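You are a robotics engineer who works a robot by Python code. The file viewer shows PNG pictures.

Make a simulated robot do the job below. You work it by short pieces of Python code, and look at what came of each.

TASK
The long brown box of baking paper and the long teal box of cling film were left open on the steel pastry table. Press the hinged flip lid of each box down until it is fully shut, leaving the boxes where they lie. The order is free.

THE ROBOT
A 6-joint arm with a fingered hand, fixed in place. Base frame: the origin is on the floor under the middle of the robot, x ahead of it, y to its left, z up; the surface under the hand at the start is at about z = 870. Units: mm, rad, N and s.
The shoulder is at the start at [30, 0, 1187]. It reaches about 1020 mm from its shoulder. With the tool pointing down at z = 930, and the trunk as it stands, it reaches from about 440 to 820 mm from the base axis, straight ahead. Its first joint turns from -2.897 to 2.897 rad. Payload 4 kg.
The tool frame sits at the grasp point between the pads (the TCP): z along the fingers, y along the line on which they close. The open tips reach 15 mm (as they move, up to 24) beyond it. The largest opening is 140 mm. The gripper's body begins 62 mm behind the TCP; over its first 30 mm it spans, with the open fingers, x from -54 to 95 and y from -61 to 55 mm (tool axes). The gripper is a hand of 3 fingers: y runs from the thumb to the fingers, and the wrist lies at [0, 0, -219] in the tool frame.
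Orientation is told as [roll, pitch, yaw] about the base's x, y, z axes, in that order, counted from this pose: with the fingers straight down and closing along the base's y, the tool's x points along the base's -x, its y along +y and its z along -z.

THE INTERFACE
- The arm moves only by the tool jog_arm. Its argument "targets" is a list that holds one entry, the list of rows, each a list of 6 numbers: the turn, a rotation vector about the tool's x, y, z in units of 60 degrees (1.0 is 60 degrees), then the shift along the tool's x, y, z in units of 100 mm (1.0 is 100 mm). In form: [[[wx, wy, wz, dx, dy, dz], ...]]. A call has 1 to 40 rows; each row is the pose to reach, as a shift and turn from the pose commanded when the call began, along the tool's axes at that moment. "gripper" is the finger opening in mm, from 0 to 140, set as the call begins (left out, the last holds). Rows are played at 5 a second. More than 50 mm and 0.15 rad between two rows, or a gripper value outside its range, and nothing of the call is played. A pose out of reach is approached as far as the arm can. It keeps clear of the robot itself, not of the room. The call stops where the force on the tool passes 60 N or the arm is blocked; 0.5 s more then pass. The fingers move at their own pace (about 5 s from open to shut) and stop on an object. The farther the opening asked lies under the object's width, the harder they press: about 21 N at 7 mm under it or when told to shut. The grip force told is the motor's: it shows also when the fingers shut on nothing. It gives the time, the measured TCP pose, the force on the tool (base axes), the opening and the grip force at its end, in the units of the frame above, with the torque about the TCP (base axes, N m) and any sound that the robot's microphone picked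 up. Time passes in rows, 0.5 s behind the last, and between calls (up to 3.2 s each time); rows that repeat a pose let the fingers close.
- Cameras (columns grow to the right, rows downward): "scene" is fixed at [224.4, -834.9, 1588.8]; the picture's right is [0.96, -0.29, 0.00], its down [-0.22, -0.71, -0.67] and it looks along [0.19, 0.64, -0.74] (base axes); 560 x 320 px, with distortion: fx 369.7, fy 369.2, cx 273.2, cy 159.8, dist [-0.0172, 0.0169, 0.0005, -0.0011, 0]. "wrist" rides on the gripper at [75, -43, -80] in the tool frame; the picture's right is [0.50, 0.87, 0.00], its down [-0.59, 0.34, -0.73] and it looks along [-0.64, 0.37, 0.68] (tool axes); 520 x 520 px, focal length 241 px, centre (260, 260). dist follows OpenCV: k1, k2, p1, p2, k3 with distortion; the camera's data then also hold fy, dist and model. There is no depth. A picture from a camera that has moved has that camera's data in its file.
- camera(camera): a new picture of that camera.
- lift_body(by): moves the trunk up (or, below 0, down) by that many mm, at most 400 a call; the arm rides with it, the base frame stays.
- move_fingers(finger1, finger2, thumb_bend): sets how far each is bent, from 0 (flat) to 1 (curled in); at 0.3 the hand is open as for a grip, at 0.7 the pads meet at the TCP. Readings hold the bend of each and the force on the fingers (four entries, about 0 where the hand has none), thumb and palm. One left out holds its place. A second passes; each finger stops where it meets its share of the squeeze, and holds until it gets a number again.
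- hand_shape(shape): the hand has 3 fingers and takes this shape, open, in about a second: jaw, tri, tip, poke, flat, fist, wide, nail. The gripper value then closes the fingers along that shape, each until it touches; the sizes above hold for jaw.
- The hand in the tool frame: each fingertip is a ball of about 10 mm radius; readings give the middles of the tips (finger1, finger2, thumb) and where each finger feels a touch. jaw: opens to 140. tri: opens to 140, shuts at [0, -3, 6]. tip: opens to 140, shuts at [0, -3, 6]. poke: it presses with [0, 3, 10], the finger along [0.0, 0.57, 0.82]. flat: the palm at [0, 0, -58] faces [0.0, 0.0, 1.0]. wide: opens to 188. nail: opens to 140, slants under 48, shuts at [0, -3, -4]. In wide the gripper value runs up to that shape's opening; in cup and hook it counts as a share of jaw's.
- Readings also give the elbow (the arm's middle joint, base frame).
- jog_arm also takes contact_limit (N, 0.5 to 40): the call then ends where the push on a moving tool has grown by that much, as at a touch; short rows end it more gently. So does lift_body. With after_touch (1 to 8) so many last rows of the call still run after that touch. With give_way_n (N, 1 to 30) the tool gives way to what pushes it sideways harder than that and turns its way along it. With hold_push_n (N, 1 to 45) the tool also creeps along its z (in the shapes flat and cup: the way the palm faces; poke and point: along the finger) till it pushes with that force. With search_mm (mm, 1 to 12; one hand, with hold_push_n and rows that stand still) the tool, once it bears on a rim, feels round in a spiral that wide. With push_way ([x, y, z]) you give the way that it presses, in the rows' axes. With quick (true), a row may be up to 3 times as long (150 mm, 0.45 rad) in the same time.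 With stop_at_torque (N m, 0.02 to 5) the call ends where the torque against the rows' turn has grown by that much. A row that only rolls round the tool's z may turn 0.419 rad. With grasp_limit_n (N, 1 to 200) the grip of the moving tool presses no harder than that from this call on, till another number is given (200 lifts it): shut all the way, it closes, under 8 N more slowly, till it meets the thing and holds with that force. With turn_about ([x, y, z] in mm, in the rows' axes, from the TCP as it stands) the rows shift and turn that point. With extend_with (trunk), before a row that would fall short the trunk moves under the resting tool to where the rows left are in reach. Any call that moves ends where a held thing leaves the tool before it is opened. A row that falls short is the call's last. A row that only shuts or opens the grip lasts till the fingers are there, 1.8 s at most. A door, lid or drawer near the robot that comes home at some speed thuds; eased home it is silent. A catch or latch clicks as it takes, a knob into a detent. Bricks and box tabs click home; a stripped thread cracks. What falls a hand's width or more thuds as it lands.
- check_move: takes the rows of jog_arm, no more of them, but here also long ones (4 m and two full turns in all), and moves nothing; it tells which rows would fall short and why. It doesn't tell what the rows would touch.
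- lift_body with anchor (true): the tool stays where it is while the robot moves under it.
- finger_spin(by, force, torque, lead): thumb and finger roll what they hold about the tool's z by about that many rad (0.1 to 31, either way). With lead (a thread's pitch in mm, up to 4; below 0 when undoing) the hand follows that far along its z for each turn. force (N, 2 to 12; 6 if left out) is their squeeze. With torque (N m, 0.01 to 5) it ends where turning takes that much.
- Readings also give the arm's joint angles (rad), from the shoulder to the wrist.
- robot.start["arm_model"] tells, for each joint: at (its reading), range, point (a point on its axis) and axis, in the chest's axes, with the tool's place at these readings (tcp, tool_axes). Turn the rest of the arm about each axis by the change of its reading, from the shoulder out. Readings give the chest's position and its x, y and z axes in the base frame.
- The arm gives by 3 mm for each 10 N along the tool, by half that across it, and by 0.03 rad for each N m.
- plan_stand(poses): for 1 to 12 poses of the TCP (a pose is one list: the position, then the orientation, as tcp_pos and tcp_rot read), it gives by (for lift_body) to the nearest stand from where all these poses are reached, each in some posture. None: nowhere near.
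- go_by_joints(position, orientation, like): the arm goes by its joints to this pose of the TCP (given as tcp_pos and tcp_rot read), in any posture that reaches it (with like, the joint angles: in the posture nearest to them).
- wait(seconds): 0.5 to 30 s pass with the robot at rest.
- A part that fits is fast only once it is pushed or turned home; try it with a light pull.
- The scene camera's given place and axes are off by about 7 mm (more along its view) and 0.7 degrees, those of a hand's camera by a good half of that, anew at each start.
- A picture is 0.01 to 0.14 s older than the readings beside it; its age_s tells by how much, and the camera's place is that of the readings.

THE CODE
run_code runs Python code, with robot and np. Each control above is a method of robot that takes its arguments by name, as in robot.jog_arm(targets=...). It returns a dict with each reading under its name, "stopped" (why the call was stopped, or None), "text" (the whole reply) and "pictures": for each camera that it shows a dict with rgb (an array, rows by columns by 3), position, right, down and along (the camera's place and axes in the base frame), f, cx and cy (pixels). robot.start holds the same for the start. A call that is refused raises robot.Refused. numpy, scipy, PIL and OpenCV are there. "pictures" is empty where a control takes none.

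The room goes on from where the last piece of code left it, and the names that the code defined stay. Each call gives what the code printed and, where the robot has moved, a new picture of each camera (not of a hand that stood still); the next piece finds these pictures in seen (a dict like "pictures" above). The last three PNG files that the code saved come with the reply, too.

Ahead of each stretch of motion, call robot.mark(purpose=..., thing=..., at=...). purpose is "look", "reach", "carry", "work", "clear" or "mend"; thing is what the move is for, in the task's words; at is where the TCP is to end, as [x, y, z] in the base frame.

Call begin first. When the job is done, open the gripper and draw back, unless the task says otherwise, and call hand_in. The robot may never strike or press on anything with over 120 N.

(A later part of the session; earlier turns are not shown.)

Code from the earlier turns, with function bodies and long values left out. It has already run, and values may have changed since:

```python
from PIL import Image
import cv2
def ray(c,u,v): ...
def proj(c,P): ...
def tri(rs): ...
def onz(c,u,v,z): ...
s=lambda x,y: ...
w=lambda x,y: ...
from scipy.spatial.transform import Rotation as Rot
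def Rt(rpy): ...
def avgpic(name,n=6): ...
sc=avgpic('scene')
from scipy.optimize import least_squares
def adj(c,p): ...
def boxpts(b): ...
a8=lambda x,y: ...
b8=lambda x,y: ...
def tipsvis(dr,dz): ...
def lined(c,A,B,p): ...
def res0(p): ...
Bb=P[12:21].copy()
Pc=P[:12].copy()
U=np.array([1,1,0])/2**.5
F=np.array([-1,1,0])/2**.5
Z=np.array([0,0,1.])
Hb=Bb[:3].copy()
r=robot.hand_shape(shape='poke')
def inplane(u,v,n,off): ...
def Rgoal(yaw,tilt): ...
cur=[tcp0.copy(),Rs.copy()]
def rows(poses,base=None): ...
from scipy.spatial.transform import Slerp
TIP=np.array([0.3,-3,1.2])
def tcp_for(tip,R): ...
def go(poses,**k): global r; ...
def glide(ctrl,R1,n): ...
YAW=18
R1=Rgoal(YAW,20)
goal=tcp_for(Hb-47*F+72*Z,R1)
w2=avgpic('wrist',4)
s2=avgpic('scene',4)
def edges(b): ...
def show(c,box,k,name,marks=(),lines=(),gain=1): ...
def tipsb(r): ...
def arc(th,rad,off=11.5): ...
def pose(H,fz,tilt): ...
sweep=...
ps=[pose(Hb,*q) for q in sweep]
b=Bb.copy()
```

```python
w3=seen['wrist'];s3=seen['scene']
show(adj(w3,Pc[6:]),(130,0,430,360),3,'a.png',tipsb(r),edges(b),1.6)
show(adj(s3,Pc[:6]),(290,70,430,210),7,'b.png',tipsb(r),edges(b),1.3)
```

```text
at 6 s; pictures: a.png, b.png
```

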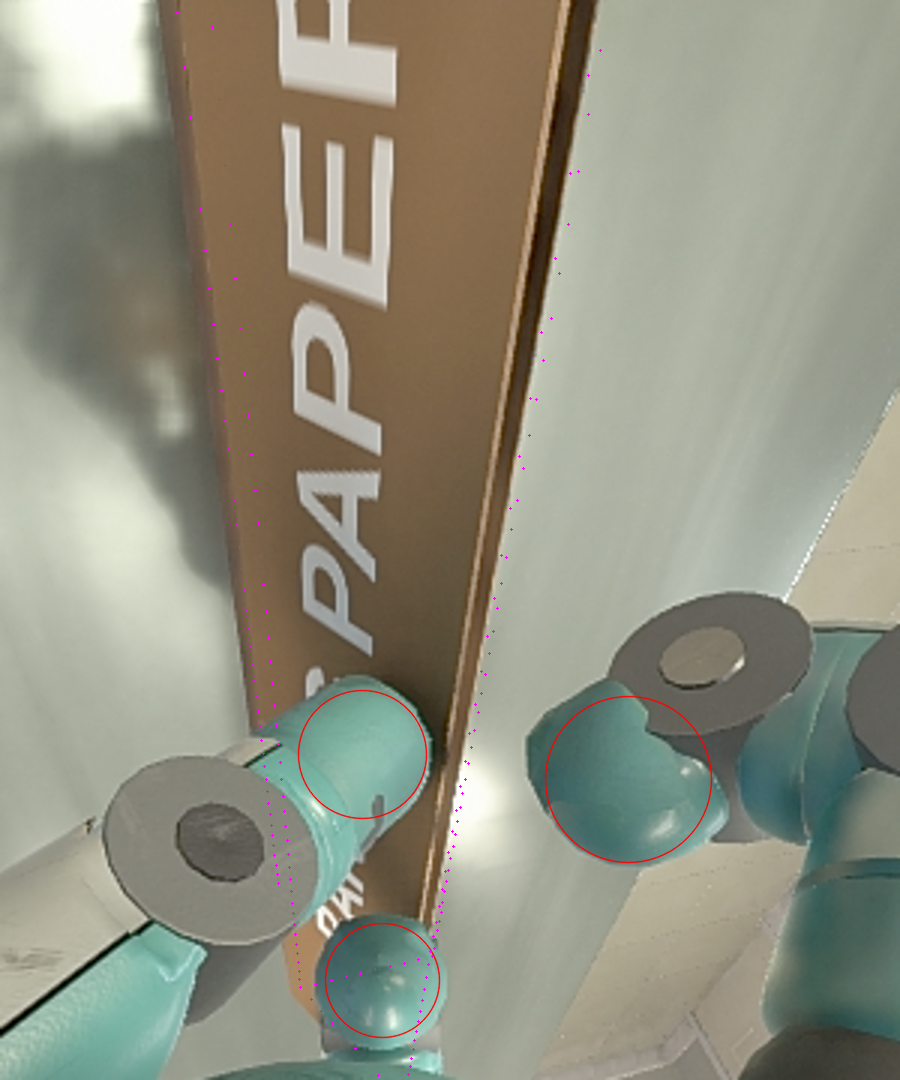

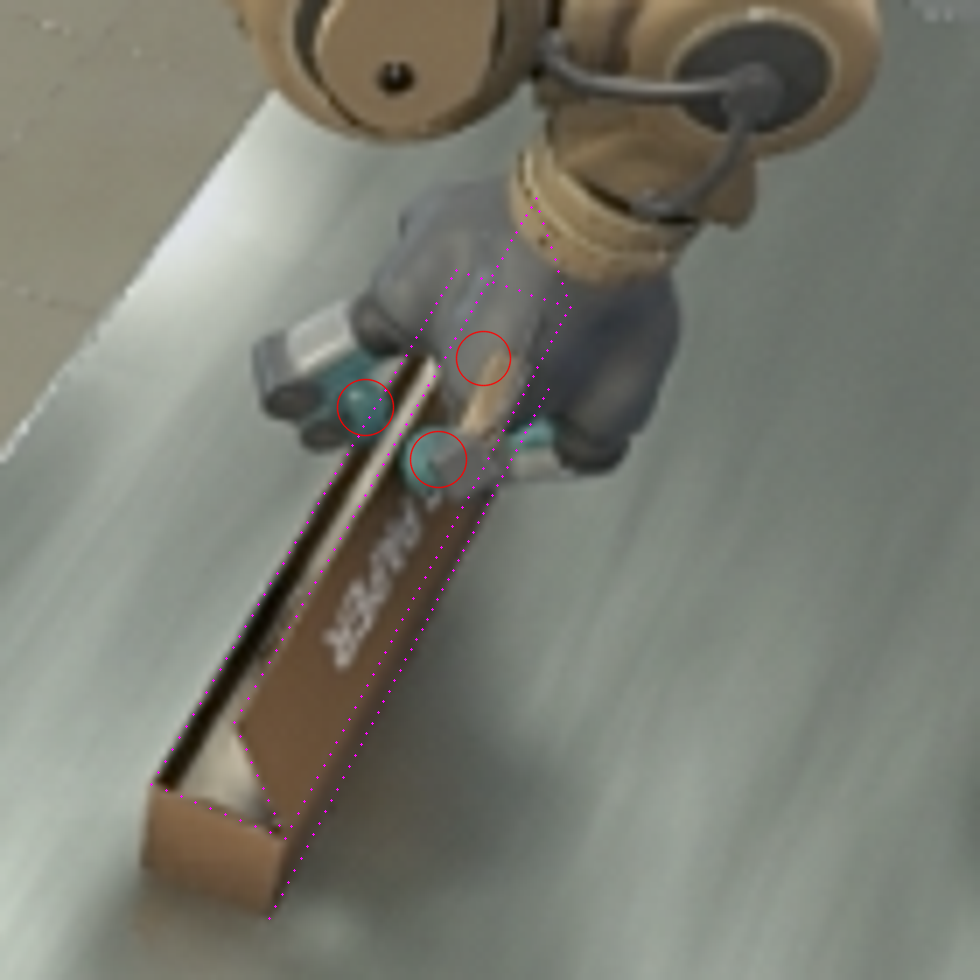

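```python
press=[(arc(th,41-(63-th)*4/63),16-(63-th)*8/63) for th in(57,51,45,39,33,27,21,15)]+[((34.8,z),8+max(0,z-10)*.15) for z in(17,14,11,9,7,5,3)]
ps=[pose(Hb,*q) for q in press]
robot.mark(purpose='work',thing='lid of the long brown box of baking paper',at=[float(x) for x in ps[-3][0]])
go(ps,contact_limit=8)
t=tipsb(r)[2][0]-Hb;print(t@F,t@Z)
```

```text
clock: 9.7
tcp_pos: [594.5, -243.2, 931.7]
tcp_rot: [0.12, 0.061, 0.319]
wrist_force: [0.5, 0.4, 4.1]
torque: [-0.01, -0.03, 0.01]
gripper_width: 0.0
finger_force: 0.3
shape: poke
bend: [0.74, 0.74, 0.73]
finger forces: [0.0, 0.0, 0.0, 0.0, 4.0, 0.1]
fingertips: [[30.2, 18.1, -18.2], [-29.9, 17.8, -17.7], [-0.1, -2.4, 1.2]]
touch: [-, -, [-6.1, -3.1, 13.2]]
joint angles: [0.424, 0.997, 0.0, 2.354, 0.047, 1.698, -2.307]
elbow: [307.4, -124.1, 1384.0]
joints allow a turn about the tool's z of: [5.236, -0.698]
trunk travel left (down, up): [-187.0, 403.0]
chest position: [-1.7, -0.7, 1186.9]
chest axes: [[1.0, 0.0003, -0.0001], [-0.0003, 1.0, -0.0001], [0.0001, 0.0001, 1.0]]
heard: thud
stopped in row 14: the force on the tool changed by as much as was asked; the commanded pose now lies on the row's line, as far along as the tool got
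37.72973490326849 11.924290048070134
at 10 s; pictures: scene, wrist
```

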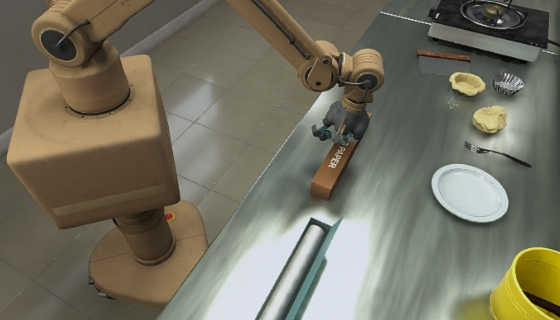

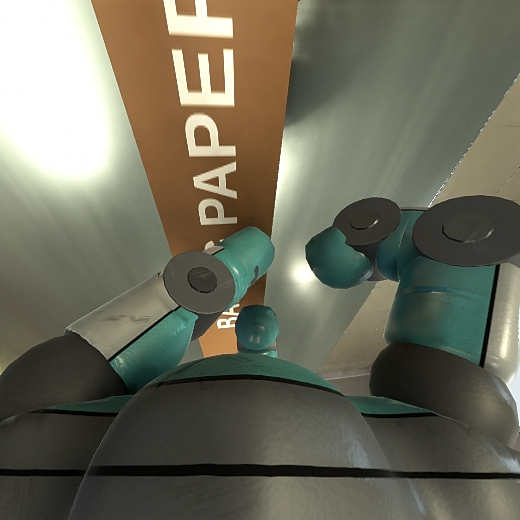

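```python
w4=avgpic('wrist',3);s4=avgpic('scene',8);r4=r
b=Bb.copy();b[7]=0
show(adj(w4,Pc[6:]),(70,0,400,380),3,'a.png',tipsb(r),edges(b),1.3)
show(adj(s4,Pc[:6]),(295,135,365,205),14,'b.png',(),(),1.4)
show(adj(sc,Pc[:6]),(295,135,365,205),14,'c.png',(),(),1.4)
```

```text
at 10 s; pictures: a.png, b.png, c.png
```

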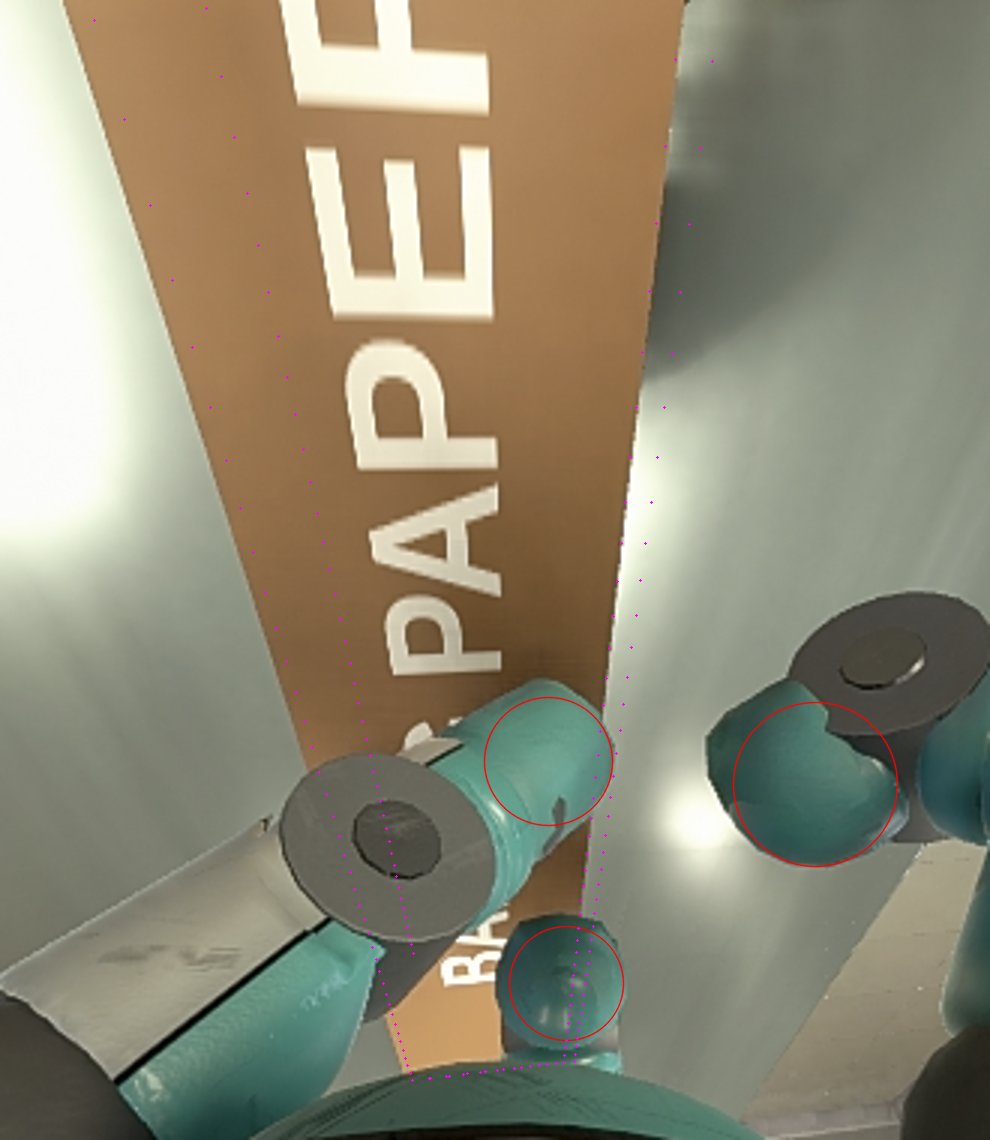

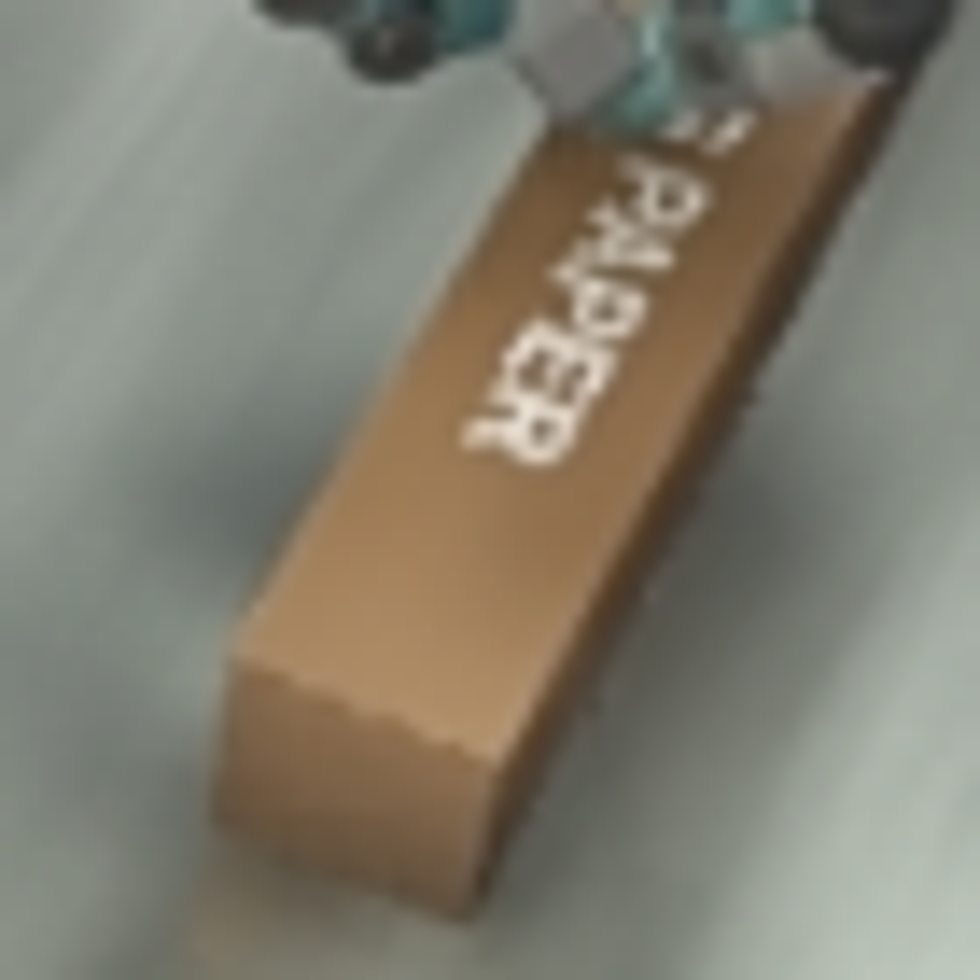

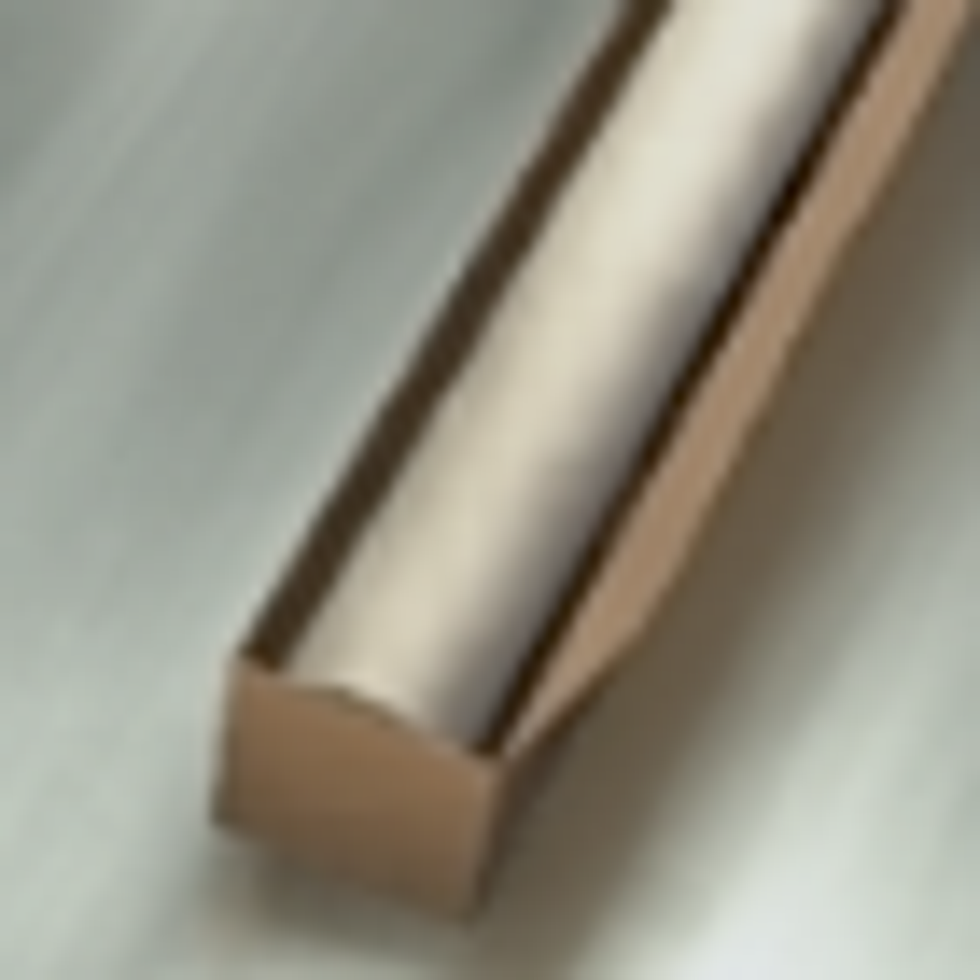

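```python
R1=Rgoal(YAW,9);goal=tcp_for(Hb+30*F+62*Z-25*U,R1)
robot.mark(purpose='clear',thing='lid of the long brown box of baking paper',at=[float(x) for x in goal])
go(glide([cur[0]+35*Z,goal],R1,4))
s5=avgpic('scene',8);w5=avgpic('wrist',2)
show(adj(s5,Pc[:6]),(295,135,365,205),14,'b.png',(),(),1.4)
cs=adj(sc,Pc[:6])
def resT(p):
    bt=np.r_[p[0],p[1],Bb[2],p[2],Bb[4],p[3],Bb[6],p[4],p[5]];B=boxpts(bt)
    return np.r_[proj(cs,B['ff'])-b8(569,378),proj(cs,B['fh'])-b8(732,452),proj(cs,B['fl'])-b8(824,378),lined(cs,B['ff'],B['nf'],b8(117,1198)),lined(cs,B['fh'],B['nh'],b8(360,1198)),lined(cs,B['fl'],B['nl'],b8(428,1198))]
ft=least_squares(resT,[368,-581,.785,48,1.94,51]);print(ft.x,ft.fun,np.degrees(ft.x[4]))
p=ft.x;Bt=np.r_[p[0],p[1],Bb[2],p[2],Bb[4],p[3],Bb[6],p[4],p[5]];Ht=Bt[:3].copy()
show(cs,(240,170,370,320),8,'c.png',(),edges(Bt))
```

```text
clock: 11.0
tcp_pos: [584.6, -265.7, 980.2]
tcp_rot: [0.139, 0.073, 0.32]
wrist_force: [-0.9, -0.9, -0.6]
torque: [-0.04, -0.01, -0.03]
gripper_width: 0.0
finger_force: 0.1
shape: poke
bend: [0.74, 0.74, 0.7]
finger forces: [0.1, 0.0, 0.1, 0.1, 0.0, 0.1]
fingertips: [[30.2, 18.1, -18.2], [-29.9, 17.8, -17.7], [0.0, -2.9, 0.6]]
joint angles: [0.464, 0.911, 0.0, 2.258, 0.047, 1.719, -2.346]
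elbow: [288.6, -130.5, 1408.4]
joints allow a turn about the tool's z of: [5.236, -0.524]
trunk travel left (down, up): [-187.0, 403.0]
chest position: [-1.4, -0.9, 1186.9]
chest axes: [[1.0, 0.0, -0.0003], [0.0, 1.0, 0.0001], [0.0003, -0.0001, 1.0]]
[ 367.704 -581.464    0.785   47.923    1.94    51.457] [-0.029  0.181  0.052 -0.163 -0.001 -0.001 -0.038  0.014  0.001] 111.14973094942972
at 11 s; pictures: scene, wrist, b.png, c.png
```

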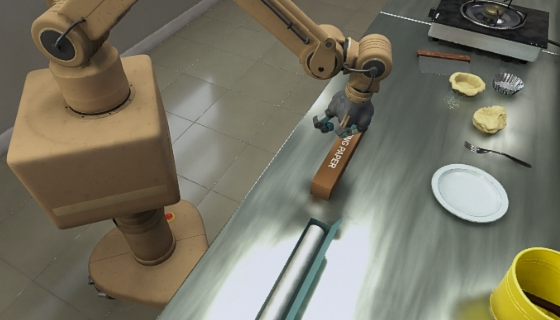

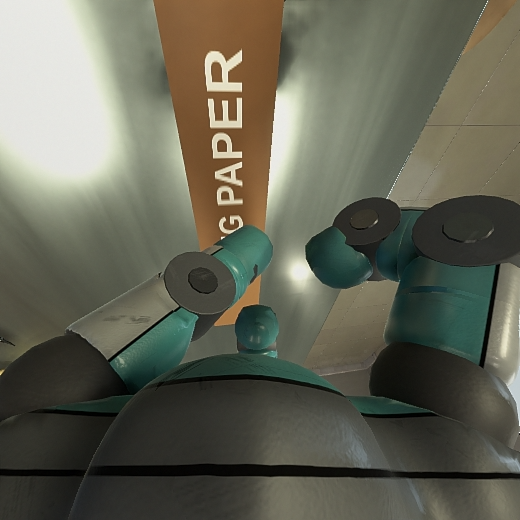

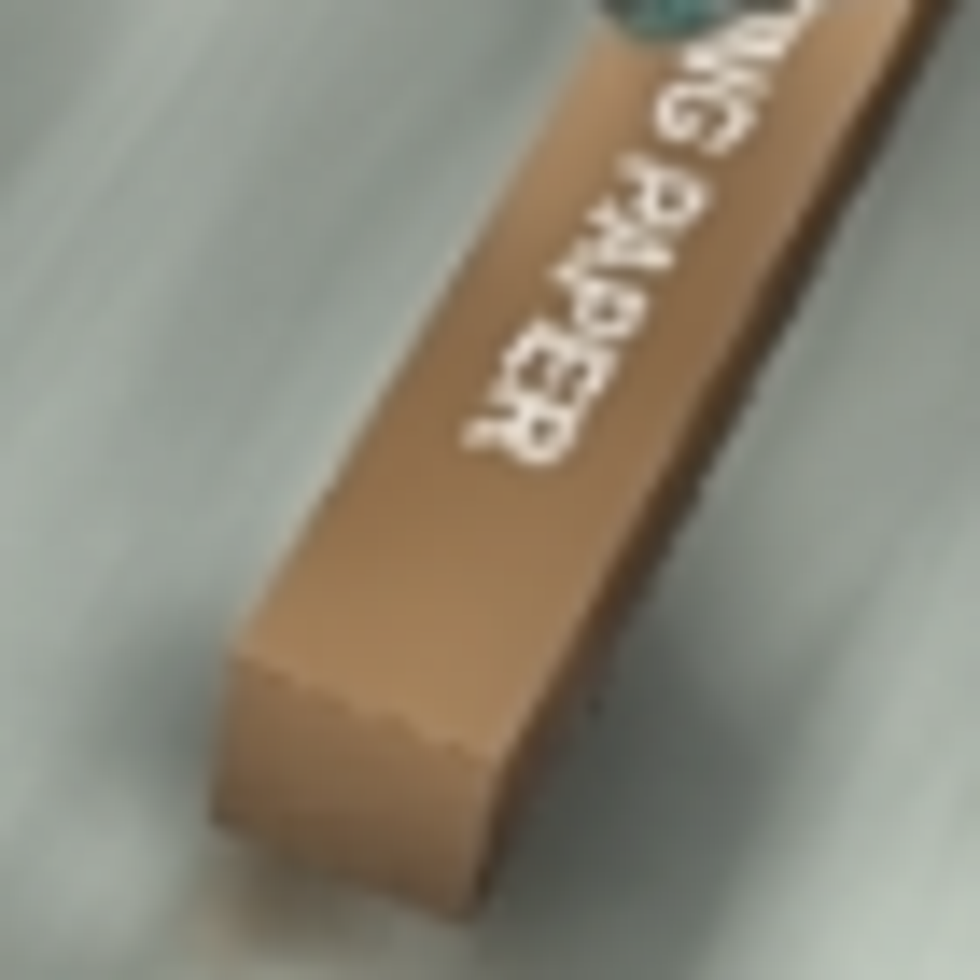

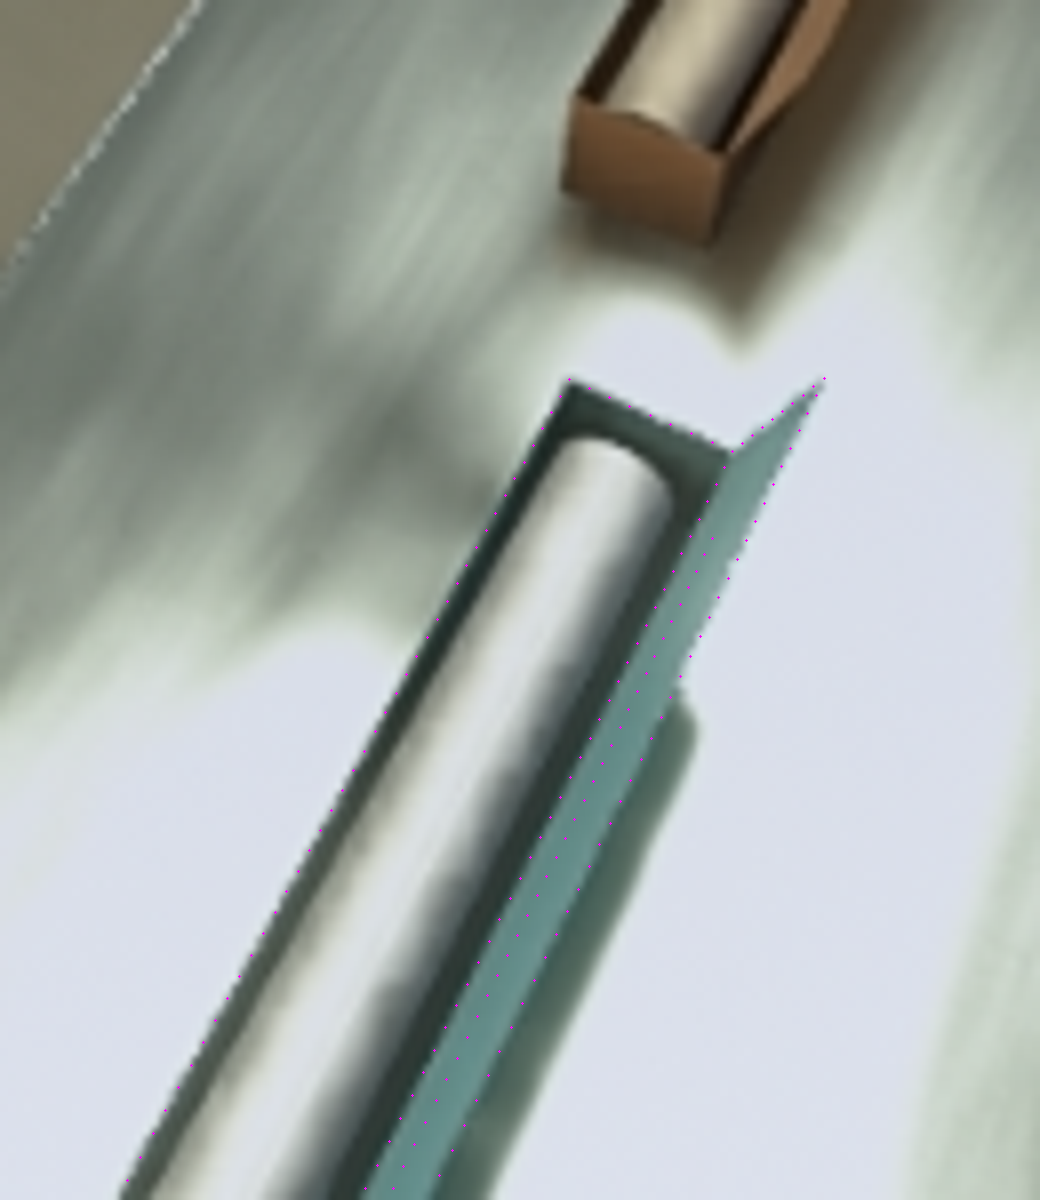

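```python
YAW=15
R1=Rgoal(YAW,20);goal=tcp_for(Ht-47*F+72*Z,R1)
path=glide([cur[0]-100*U-25*F+45*Z,goal+70*U+50*Z,goal],R1,14)
chk=robot.check_move(targets=rows(path+[pose(Ht,*q) for q in sweep+press]));print(chk['text'])
if 'every row is in reach' in chk['text']:
    robot.mark(purpose='reach',thing='lid of the long teal box of cling film',at=[float(x) for x in goal])
    go(path)
    w6=avgpic('wrist',2);s6=avgpic('scene',4)
    show(adj(w6,Pc[6:]),(190,0,430,330),4,'a.png',tipsb(r),edges(Bt),1.6)
    show(adj(s6,Pc[:6]),(240,170,400,320),7,'b.png',tipsb(r),edges(Bt),1.3)
```

```text
every row is in reach
fingertips at the last pose, as now bent (base frame): [[312.0, -548.0, 943.0], [370.0, -532.0, 939.0], [344.0, -558.0, 920.0]]
clock: 14.4
tcp_pos: [402.6, -613.1, 989.8]
tcp_rot: [0.307, 0.174, 0.284]
wrist_force: [-0.2, 0.4, 1.0]
torque: [0.03, -0.03, -0.01]
gripper_width: 0.0
finger_force: 0.1
shape: poke
bend: [0.74, 0.74, 0.7]
finger forces: [0.1, 0.1, 0.1, 0.0, 0.0, 0.0]
fingertips: [[30.2, 18.1, -18.2], [-29.9, 17.8, -17.7], [0.0, -2.9, 0.6]]
joint angles: [1.004, 1.407, 0.0, 1.723, -0.08, 1.915, -2.845]
elbow: [225.5, -304.4, 1248.6]
joints allow a turn about the tool's z of: [5.76, -0.175]
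trunk travel left (down, up): [-187.0, 403.0]
chest position: [-1.5, -1.0, 1187.0]
chest axes: [[1.0, 0.0, -0.0002], [0.0, 1.0, 0.0002], [0.0002, -0.0002, 1.0]]
at 14 s; pictures: scene, wrist, a.png, b.png
```

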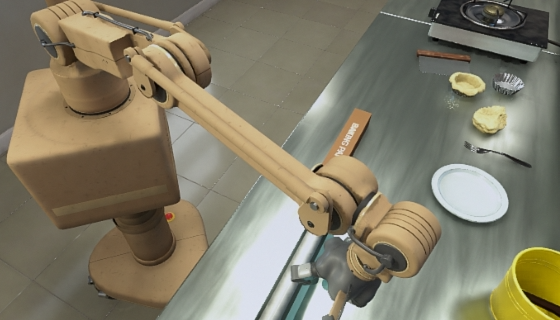

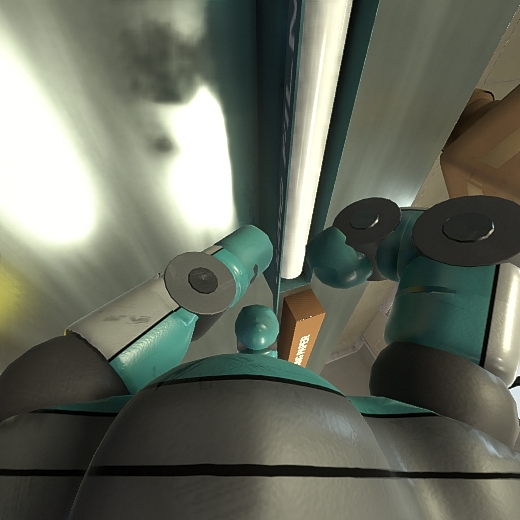

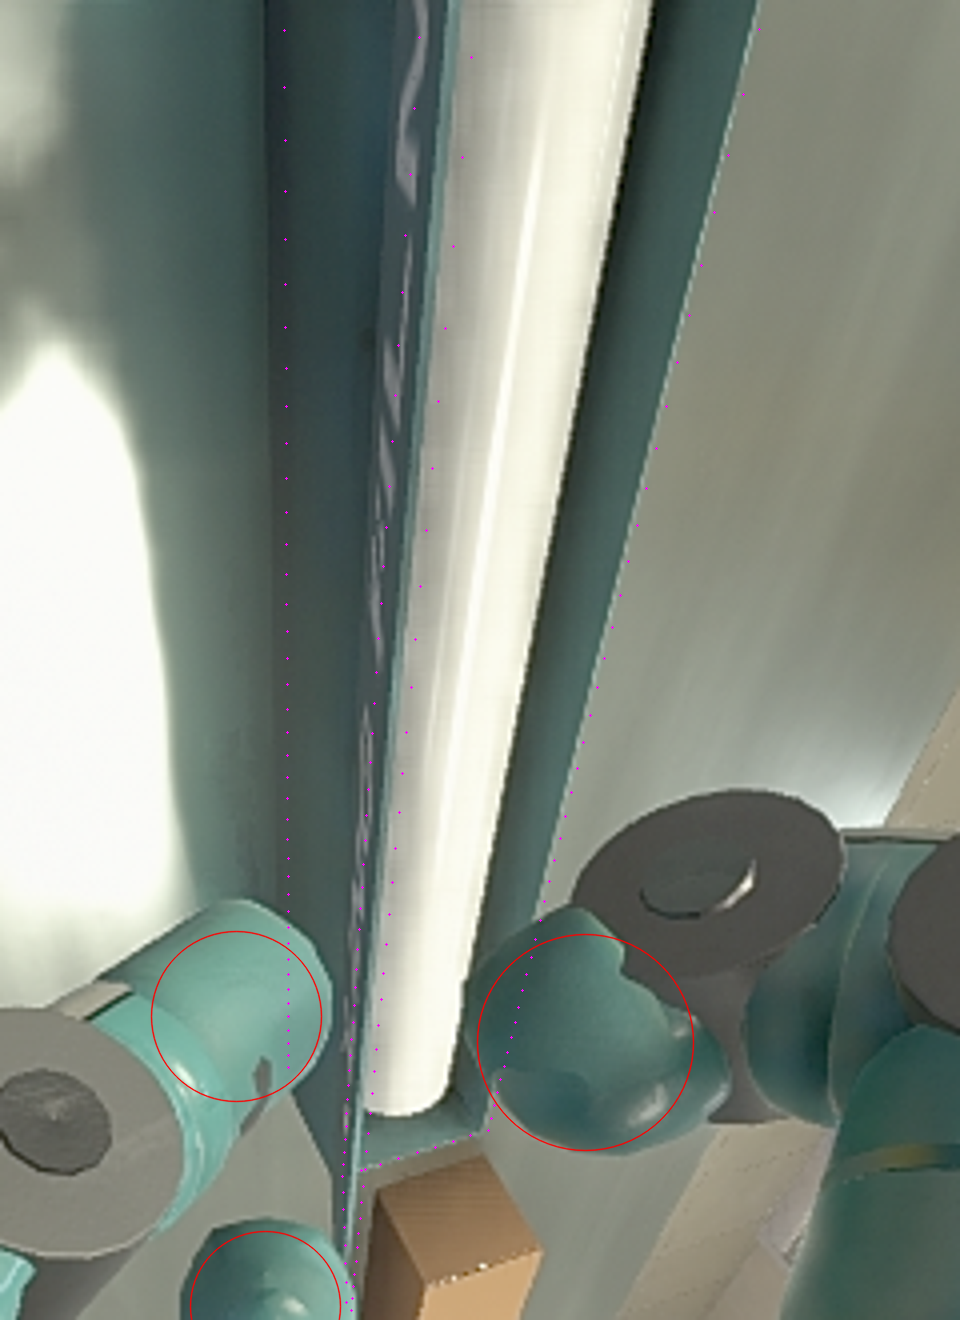

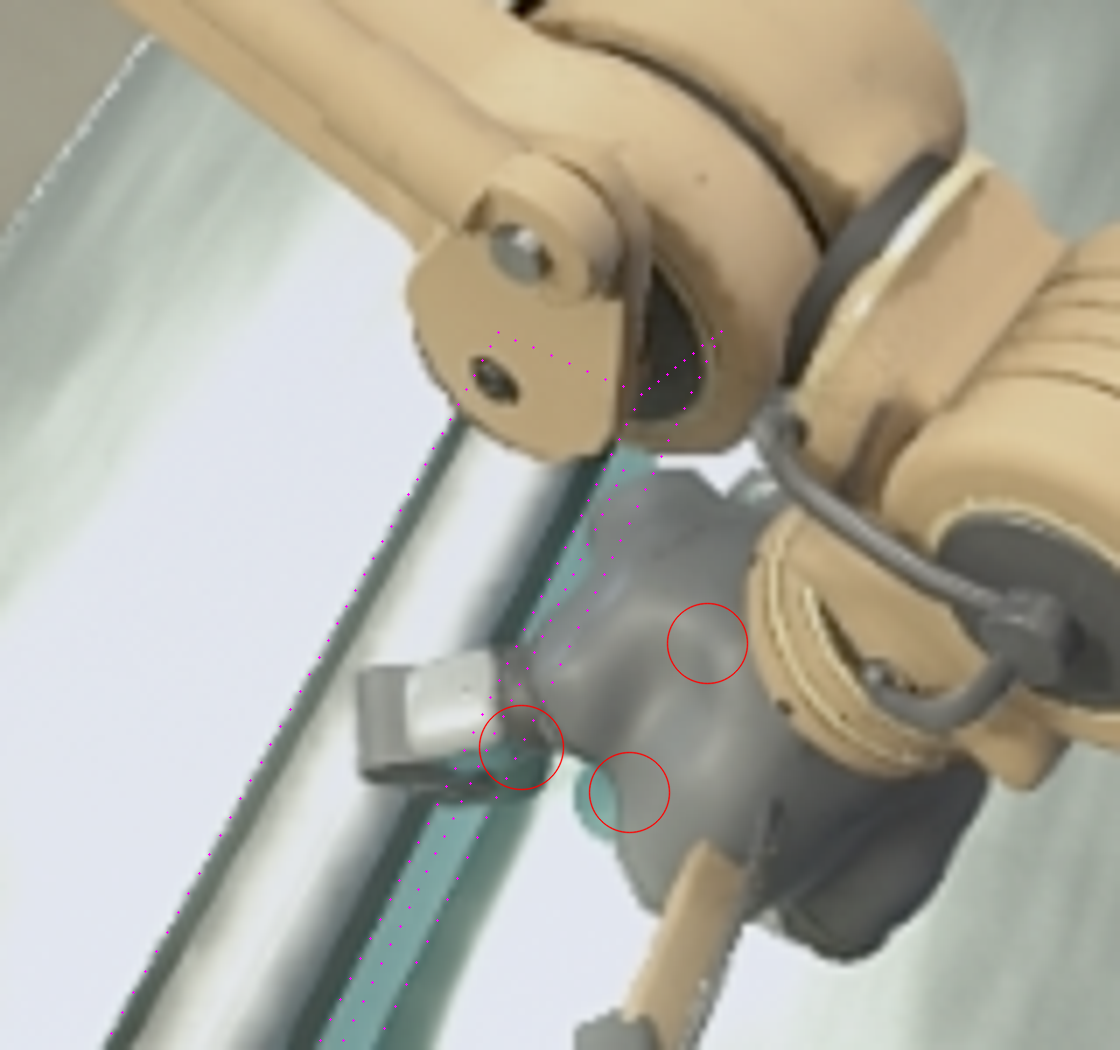

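```python
Ht=Bt[:3]-2*F;Bt[:3]=Ht
sw2=sweep+[(arc(th,41-(63-th)*4/63),16-(63-th)*8/63) for th in(54,45,37,30)]
pr2=[(arc(th,41-(63-th)*4/63),16-(63-th)*8/63) for th in(24,18)]+[((34.2,20.5),9.5),((35,17.5),9),((35.3,15.5),8.5)]+[((35.3,z),8) for z in(14,12.5,11,9.5,8,6.5,5,3.5)]
ps=[pose(Ht,*q) for q in pr2]
robot.mark(purpose='work',thing='lid of the long teal box of cling film',at=[float(x) for x in ps[-6][0]])
go([pose(Ht,*q) for q in sw2])
if r['stopped'] is None and np.linalg.norm(r['wrist_force'])<3:
    go(ps,contact_limit=8)
t=tipsb(r)[2][0]-Ht;print(t@F,t@Z)
w7=avgpic('wrist',2);s7=avgpic('scene',6)
b=Bt.copy();b[7]=0;b[8]=b[5]
show(adj(w7,Pc[6:]),(70,0,400,380),3,'a.png',tipsb(r),edges(b),1.3)
show(adj(s7,Pc[:6]),(240,170,370,320),8,'b.png',(),edges(b),1.3)
```

```text
clock: 17.6
tcp_pos: [350.4, -562.5, 947.2]
tcp_rot: [0.187, 0.107, 0.269]
wrist_force: [0.7, -0.4, 0.1]
torque: [0.03, 0.02, -0.04]
gripper_width: 0.0
finger_force: 0.1
shape: poke
bend: [0.74, 0.74, 0.7]
finger forces: [0.0, 0.1, 0.0, 0.0, 0.1, 0.0]
fingertips: [[30.2, 18.1, -18.2], [-29.9, 17.8, -17.7], [0.0, -2.9, 0.6]]
joint angles: [1.035, 1.077, 0.0, 2.203, -0.052, 1.777, -2.869]
elbow: [191.8, -276.0, 1362.2]
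joints allow a turn about the tool's z of: [5.76, 0.0]
trunk travel left (down, up): [-187.0, 403.0]
chest position: [-1.5, -1.1, 1186.9]
chest axes: [[1.0, 0.0, -0.0003], [0.0, 1.0, 0.0002], [0.0003, -0.0002, 1.0]]
clock: 20.1
tcp_pos: [346.5, -557.4, 930.9]
tcp_rot: [0.125, 0.073, 0.261]
wrist_force: [-0.4, -0.7, 3.4]
torque: [0.06, -0.03, 0.02]
gripper_width: 0.0
finger_force: 0.0
shape: poke
bend: [0.74, 0.74, 0.75]
finger forces: [0.1, 0.0, 0.0, 0.0, 3.2, 0.1]
fingertips: [[30.2, 18.1, -18.2], [-29.9, 17.8, -17.7], [0.6, -1.6, 0.9]]
touch: [-, -, [-5.5, -1.3, 13.4]]
joint angles: [1.042, 1.052, 0.0, 2.285, -0.038, 1.709, -2.875]
elbow: [191.5, -273.8, 1365.5]
joints allow a turn about the tool's z of: [5.76, 0.0]
trunk travel left (down, up): [-187.0, 403.0]
chest position: [-1.7, -0.8, 1186.9]
chest axes: [[1.0, 0.0001, 0.0], [-0.0001, 1.0, 0.0], [0.0, 0.0, 1.0]]
heard: thud
stopped in row 10: the force on the tool changed by as much as was asked; the commanded pose now lies on the row's line, as far along as the tool got
33.07205318850646 11.560528890974979
at 20 s; pictures: scene, wrist, a.png, b.png
```

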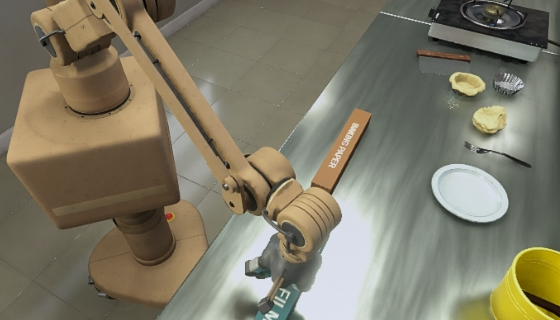

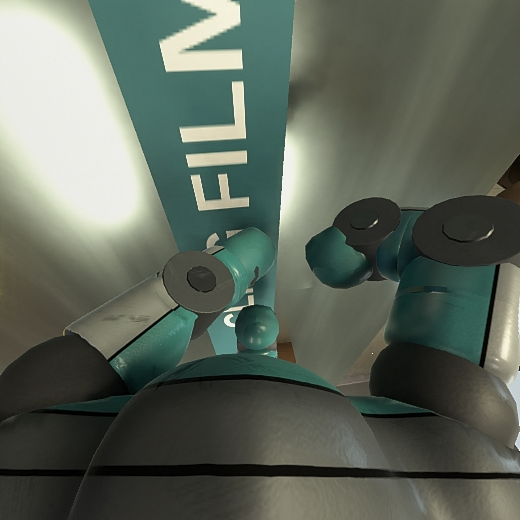

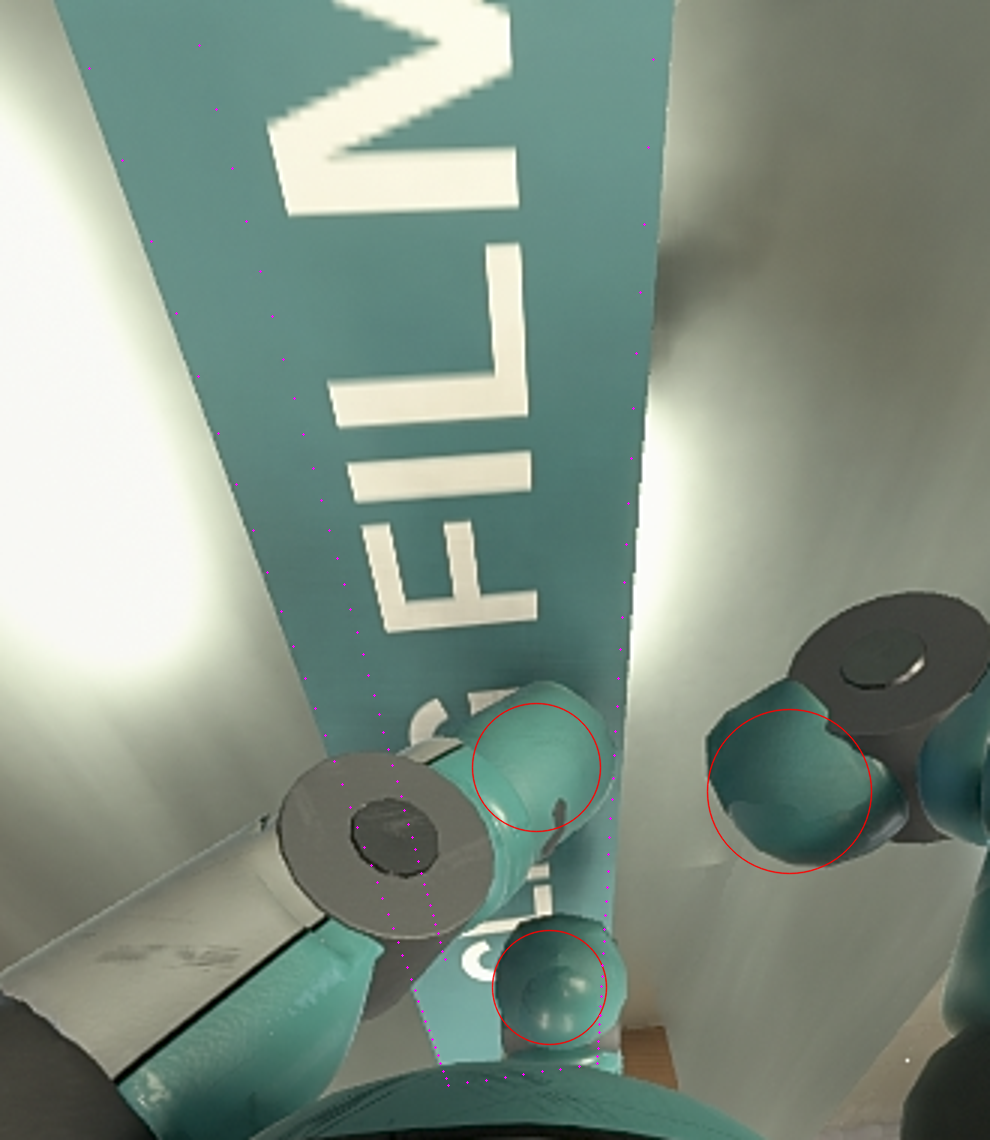

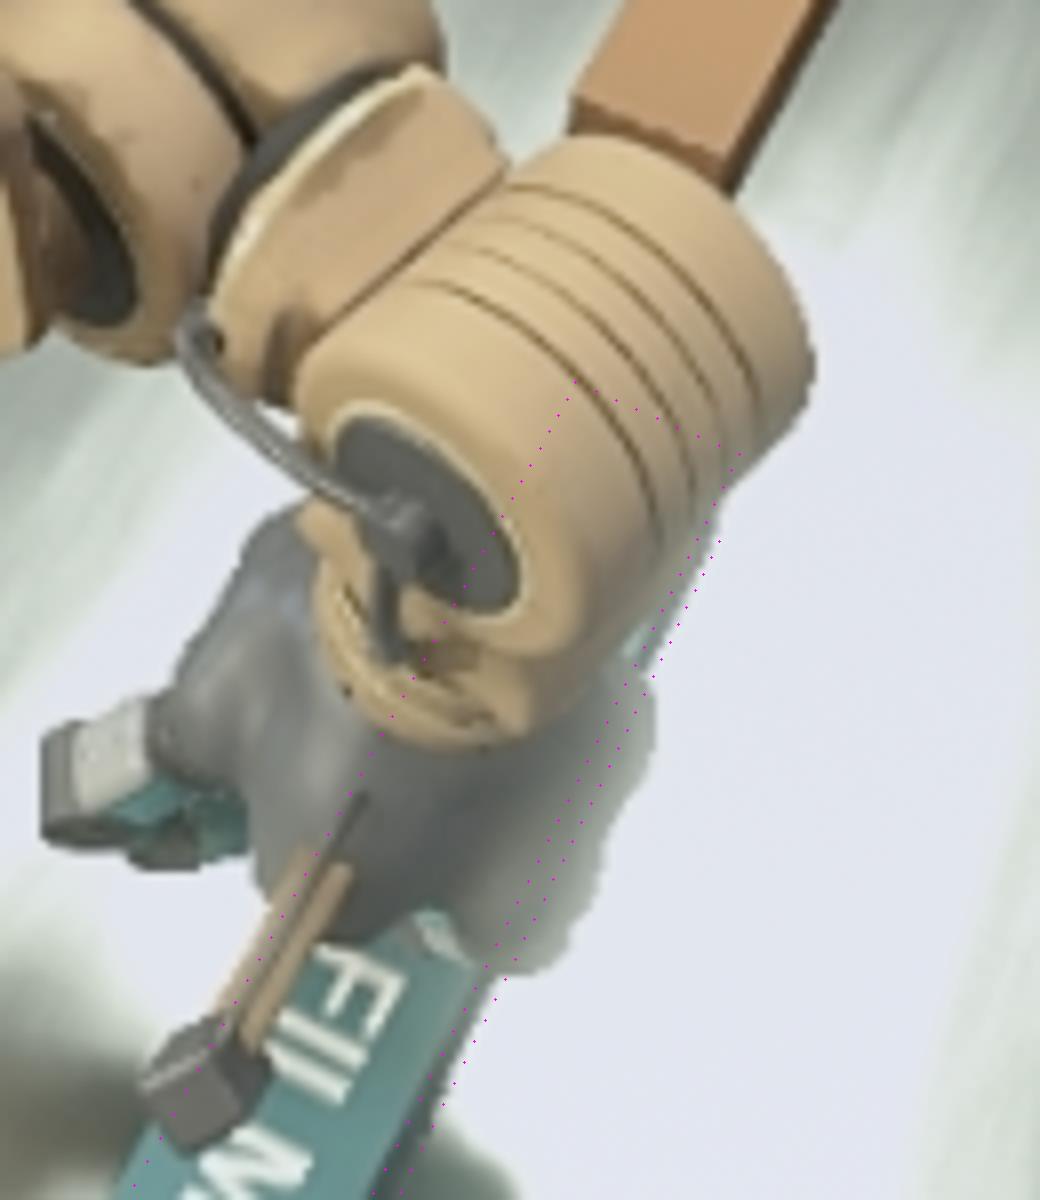

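```python
R1=Rgoal(8,0);goal=Ht+115*F+190*Z
robot.mark(purpose='clear',thing='lid of the long teal box of cling film',at=[float(x) for x in goal])
p0_=cur[0].copy()
go([(p0_+8*Z,Rgoal(15,8)),(p0_+24*Z+1*F,Rgoal(14.5,7.5)),(p0_+45*Z+5*F,Rgoal(14,7))])
go(glide([cur[0]+60*Z+15*F,goal],R1,7),gripper=140)
s8=avgpic('scene',8);w8=avgpic('wrist',2)
show(adj(s8,Pc[:6]),(240,170,370,320),8,'b.png',(),(),1.0)
show(adj(w8,Pc[6:]),(0,0,400,380),3,'a.png',(),(),1.3)
```

```text
clock: 21.2
tcp_pos: [343.0, -553.8, 975.5]
tcp_rot: [0.109, 0.065, 0.255]
wrist_force: [0.4, -0.8, 0.1]
torque: [0.01, 0.02, 0.0]
gripper_width: 0.0
finger_force: 0.1
shape: poke
bend: [0.74, 0.74, 0.7]
finger forces: [0.0, 0.0, 0.0, 0.0, 0.0, 0.0]
fingertips: [[30.2, 18.1, -18.2], [-29.9, 17.8, -17.7], [0.3, -3.1, 1.1]]
joint angles: [1.045, 0.949, 0.0, 2.229, -0.033, 1.691, -2.871]
elbow: [177.2, -257.5, 1399.3]
joints allow a turn about the tool's z of: [5.76, 0.0]
trunk travel left (down, up): [-187.0, 403.0]
chest position: [-1.5, -1.2, 1186.9]
chest axes: [[1.0, 0.0, -0.0002], [0.0, 1.0, 0.0004], [0.0002, -0.0004, 1.0]]
clock: 23.0
tcp_pos: [283.4, -500.4, 1108.0]
tcp_rot: [0.003, -0.003, 0.141]
wrist_force: [0.1, -0.3, 0.5]
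torque: [0.02, -0.01, -0.01]
gripper_width: 0.0
finger_force: 0.0
shape: poke
bend: [0.74, 0.74, 0.7]
finger forces: [0.0, 0.0, 0.0, 0.0, 0.1, 0.0]
fingertips: [[30.2, 18.1, -18.2], [-29.9, 17.8, -17.7], [0.3, -3.1, 1.1]]
joint angles: [1.103, 0.508, 0.0, 2.131, 0.005, 1.573, -2.815]
elbow: [111.7, -158.4, 1504.4]
joints allow a turn about the tool's z of: [5.76, -0.175]
trunk travel left (down, up): [-187.0, 403.0]
chest position: [-1.8, -0.9, 1186.9]
chest axes: [[1.0, 0.0, 0.0], [0.0, 1.0, 0.0001], [0.0, -0.0001, 1.0]]
at 23 s; pictures: scene, wrist, b.png, a.png
```

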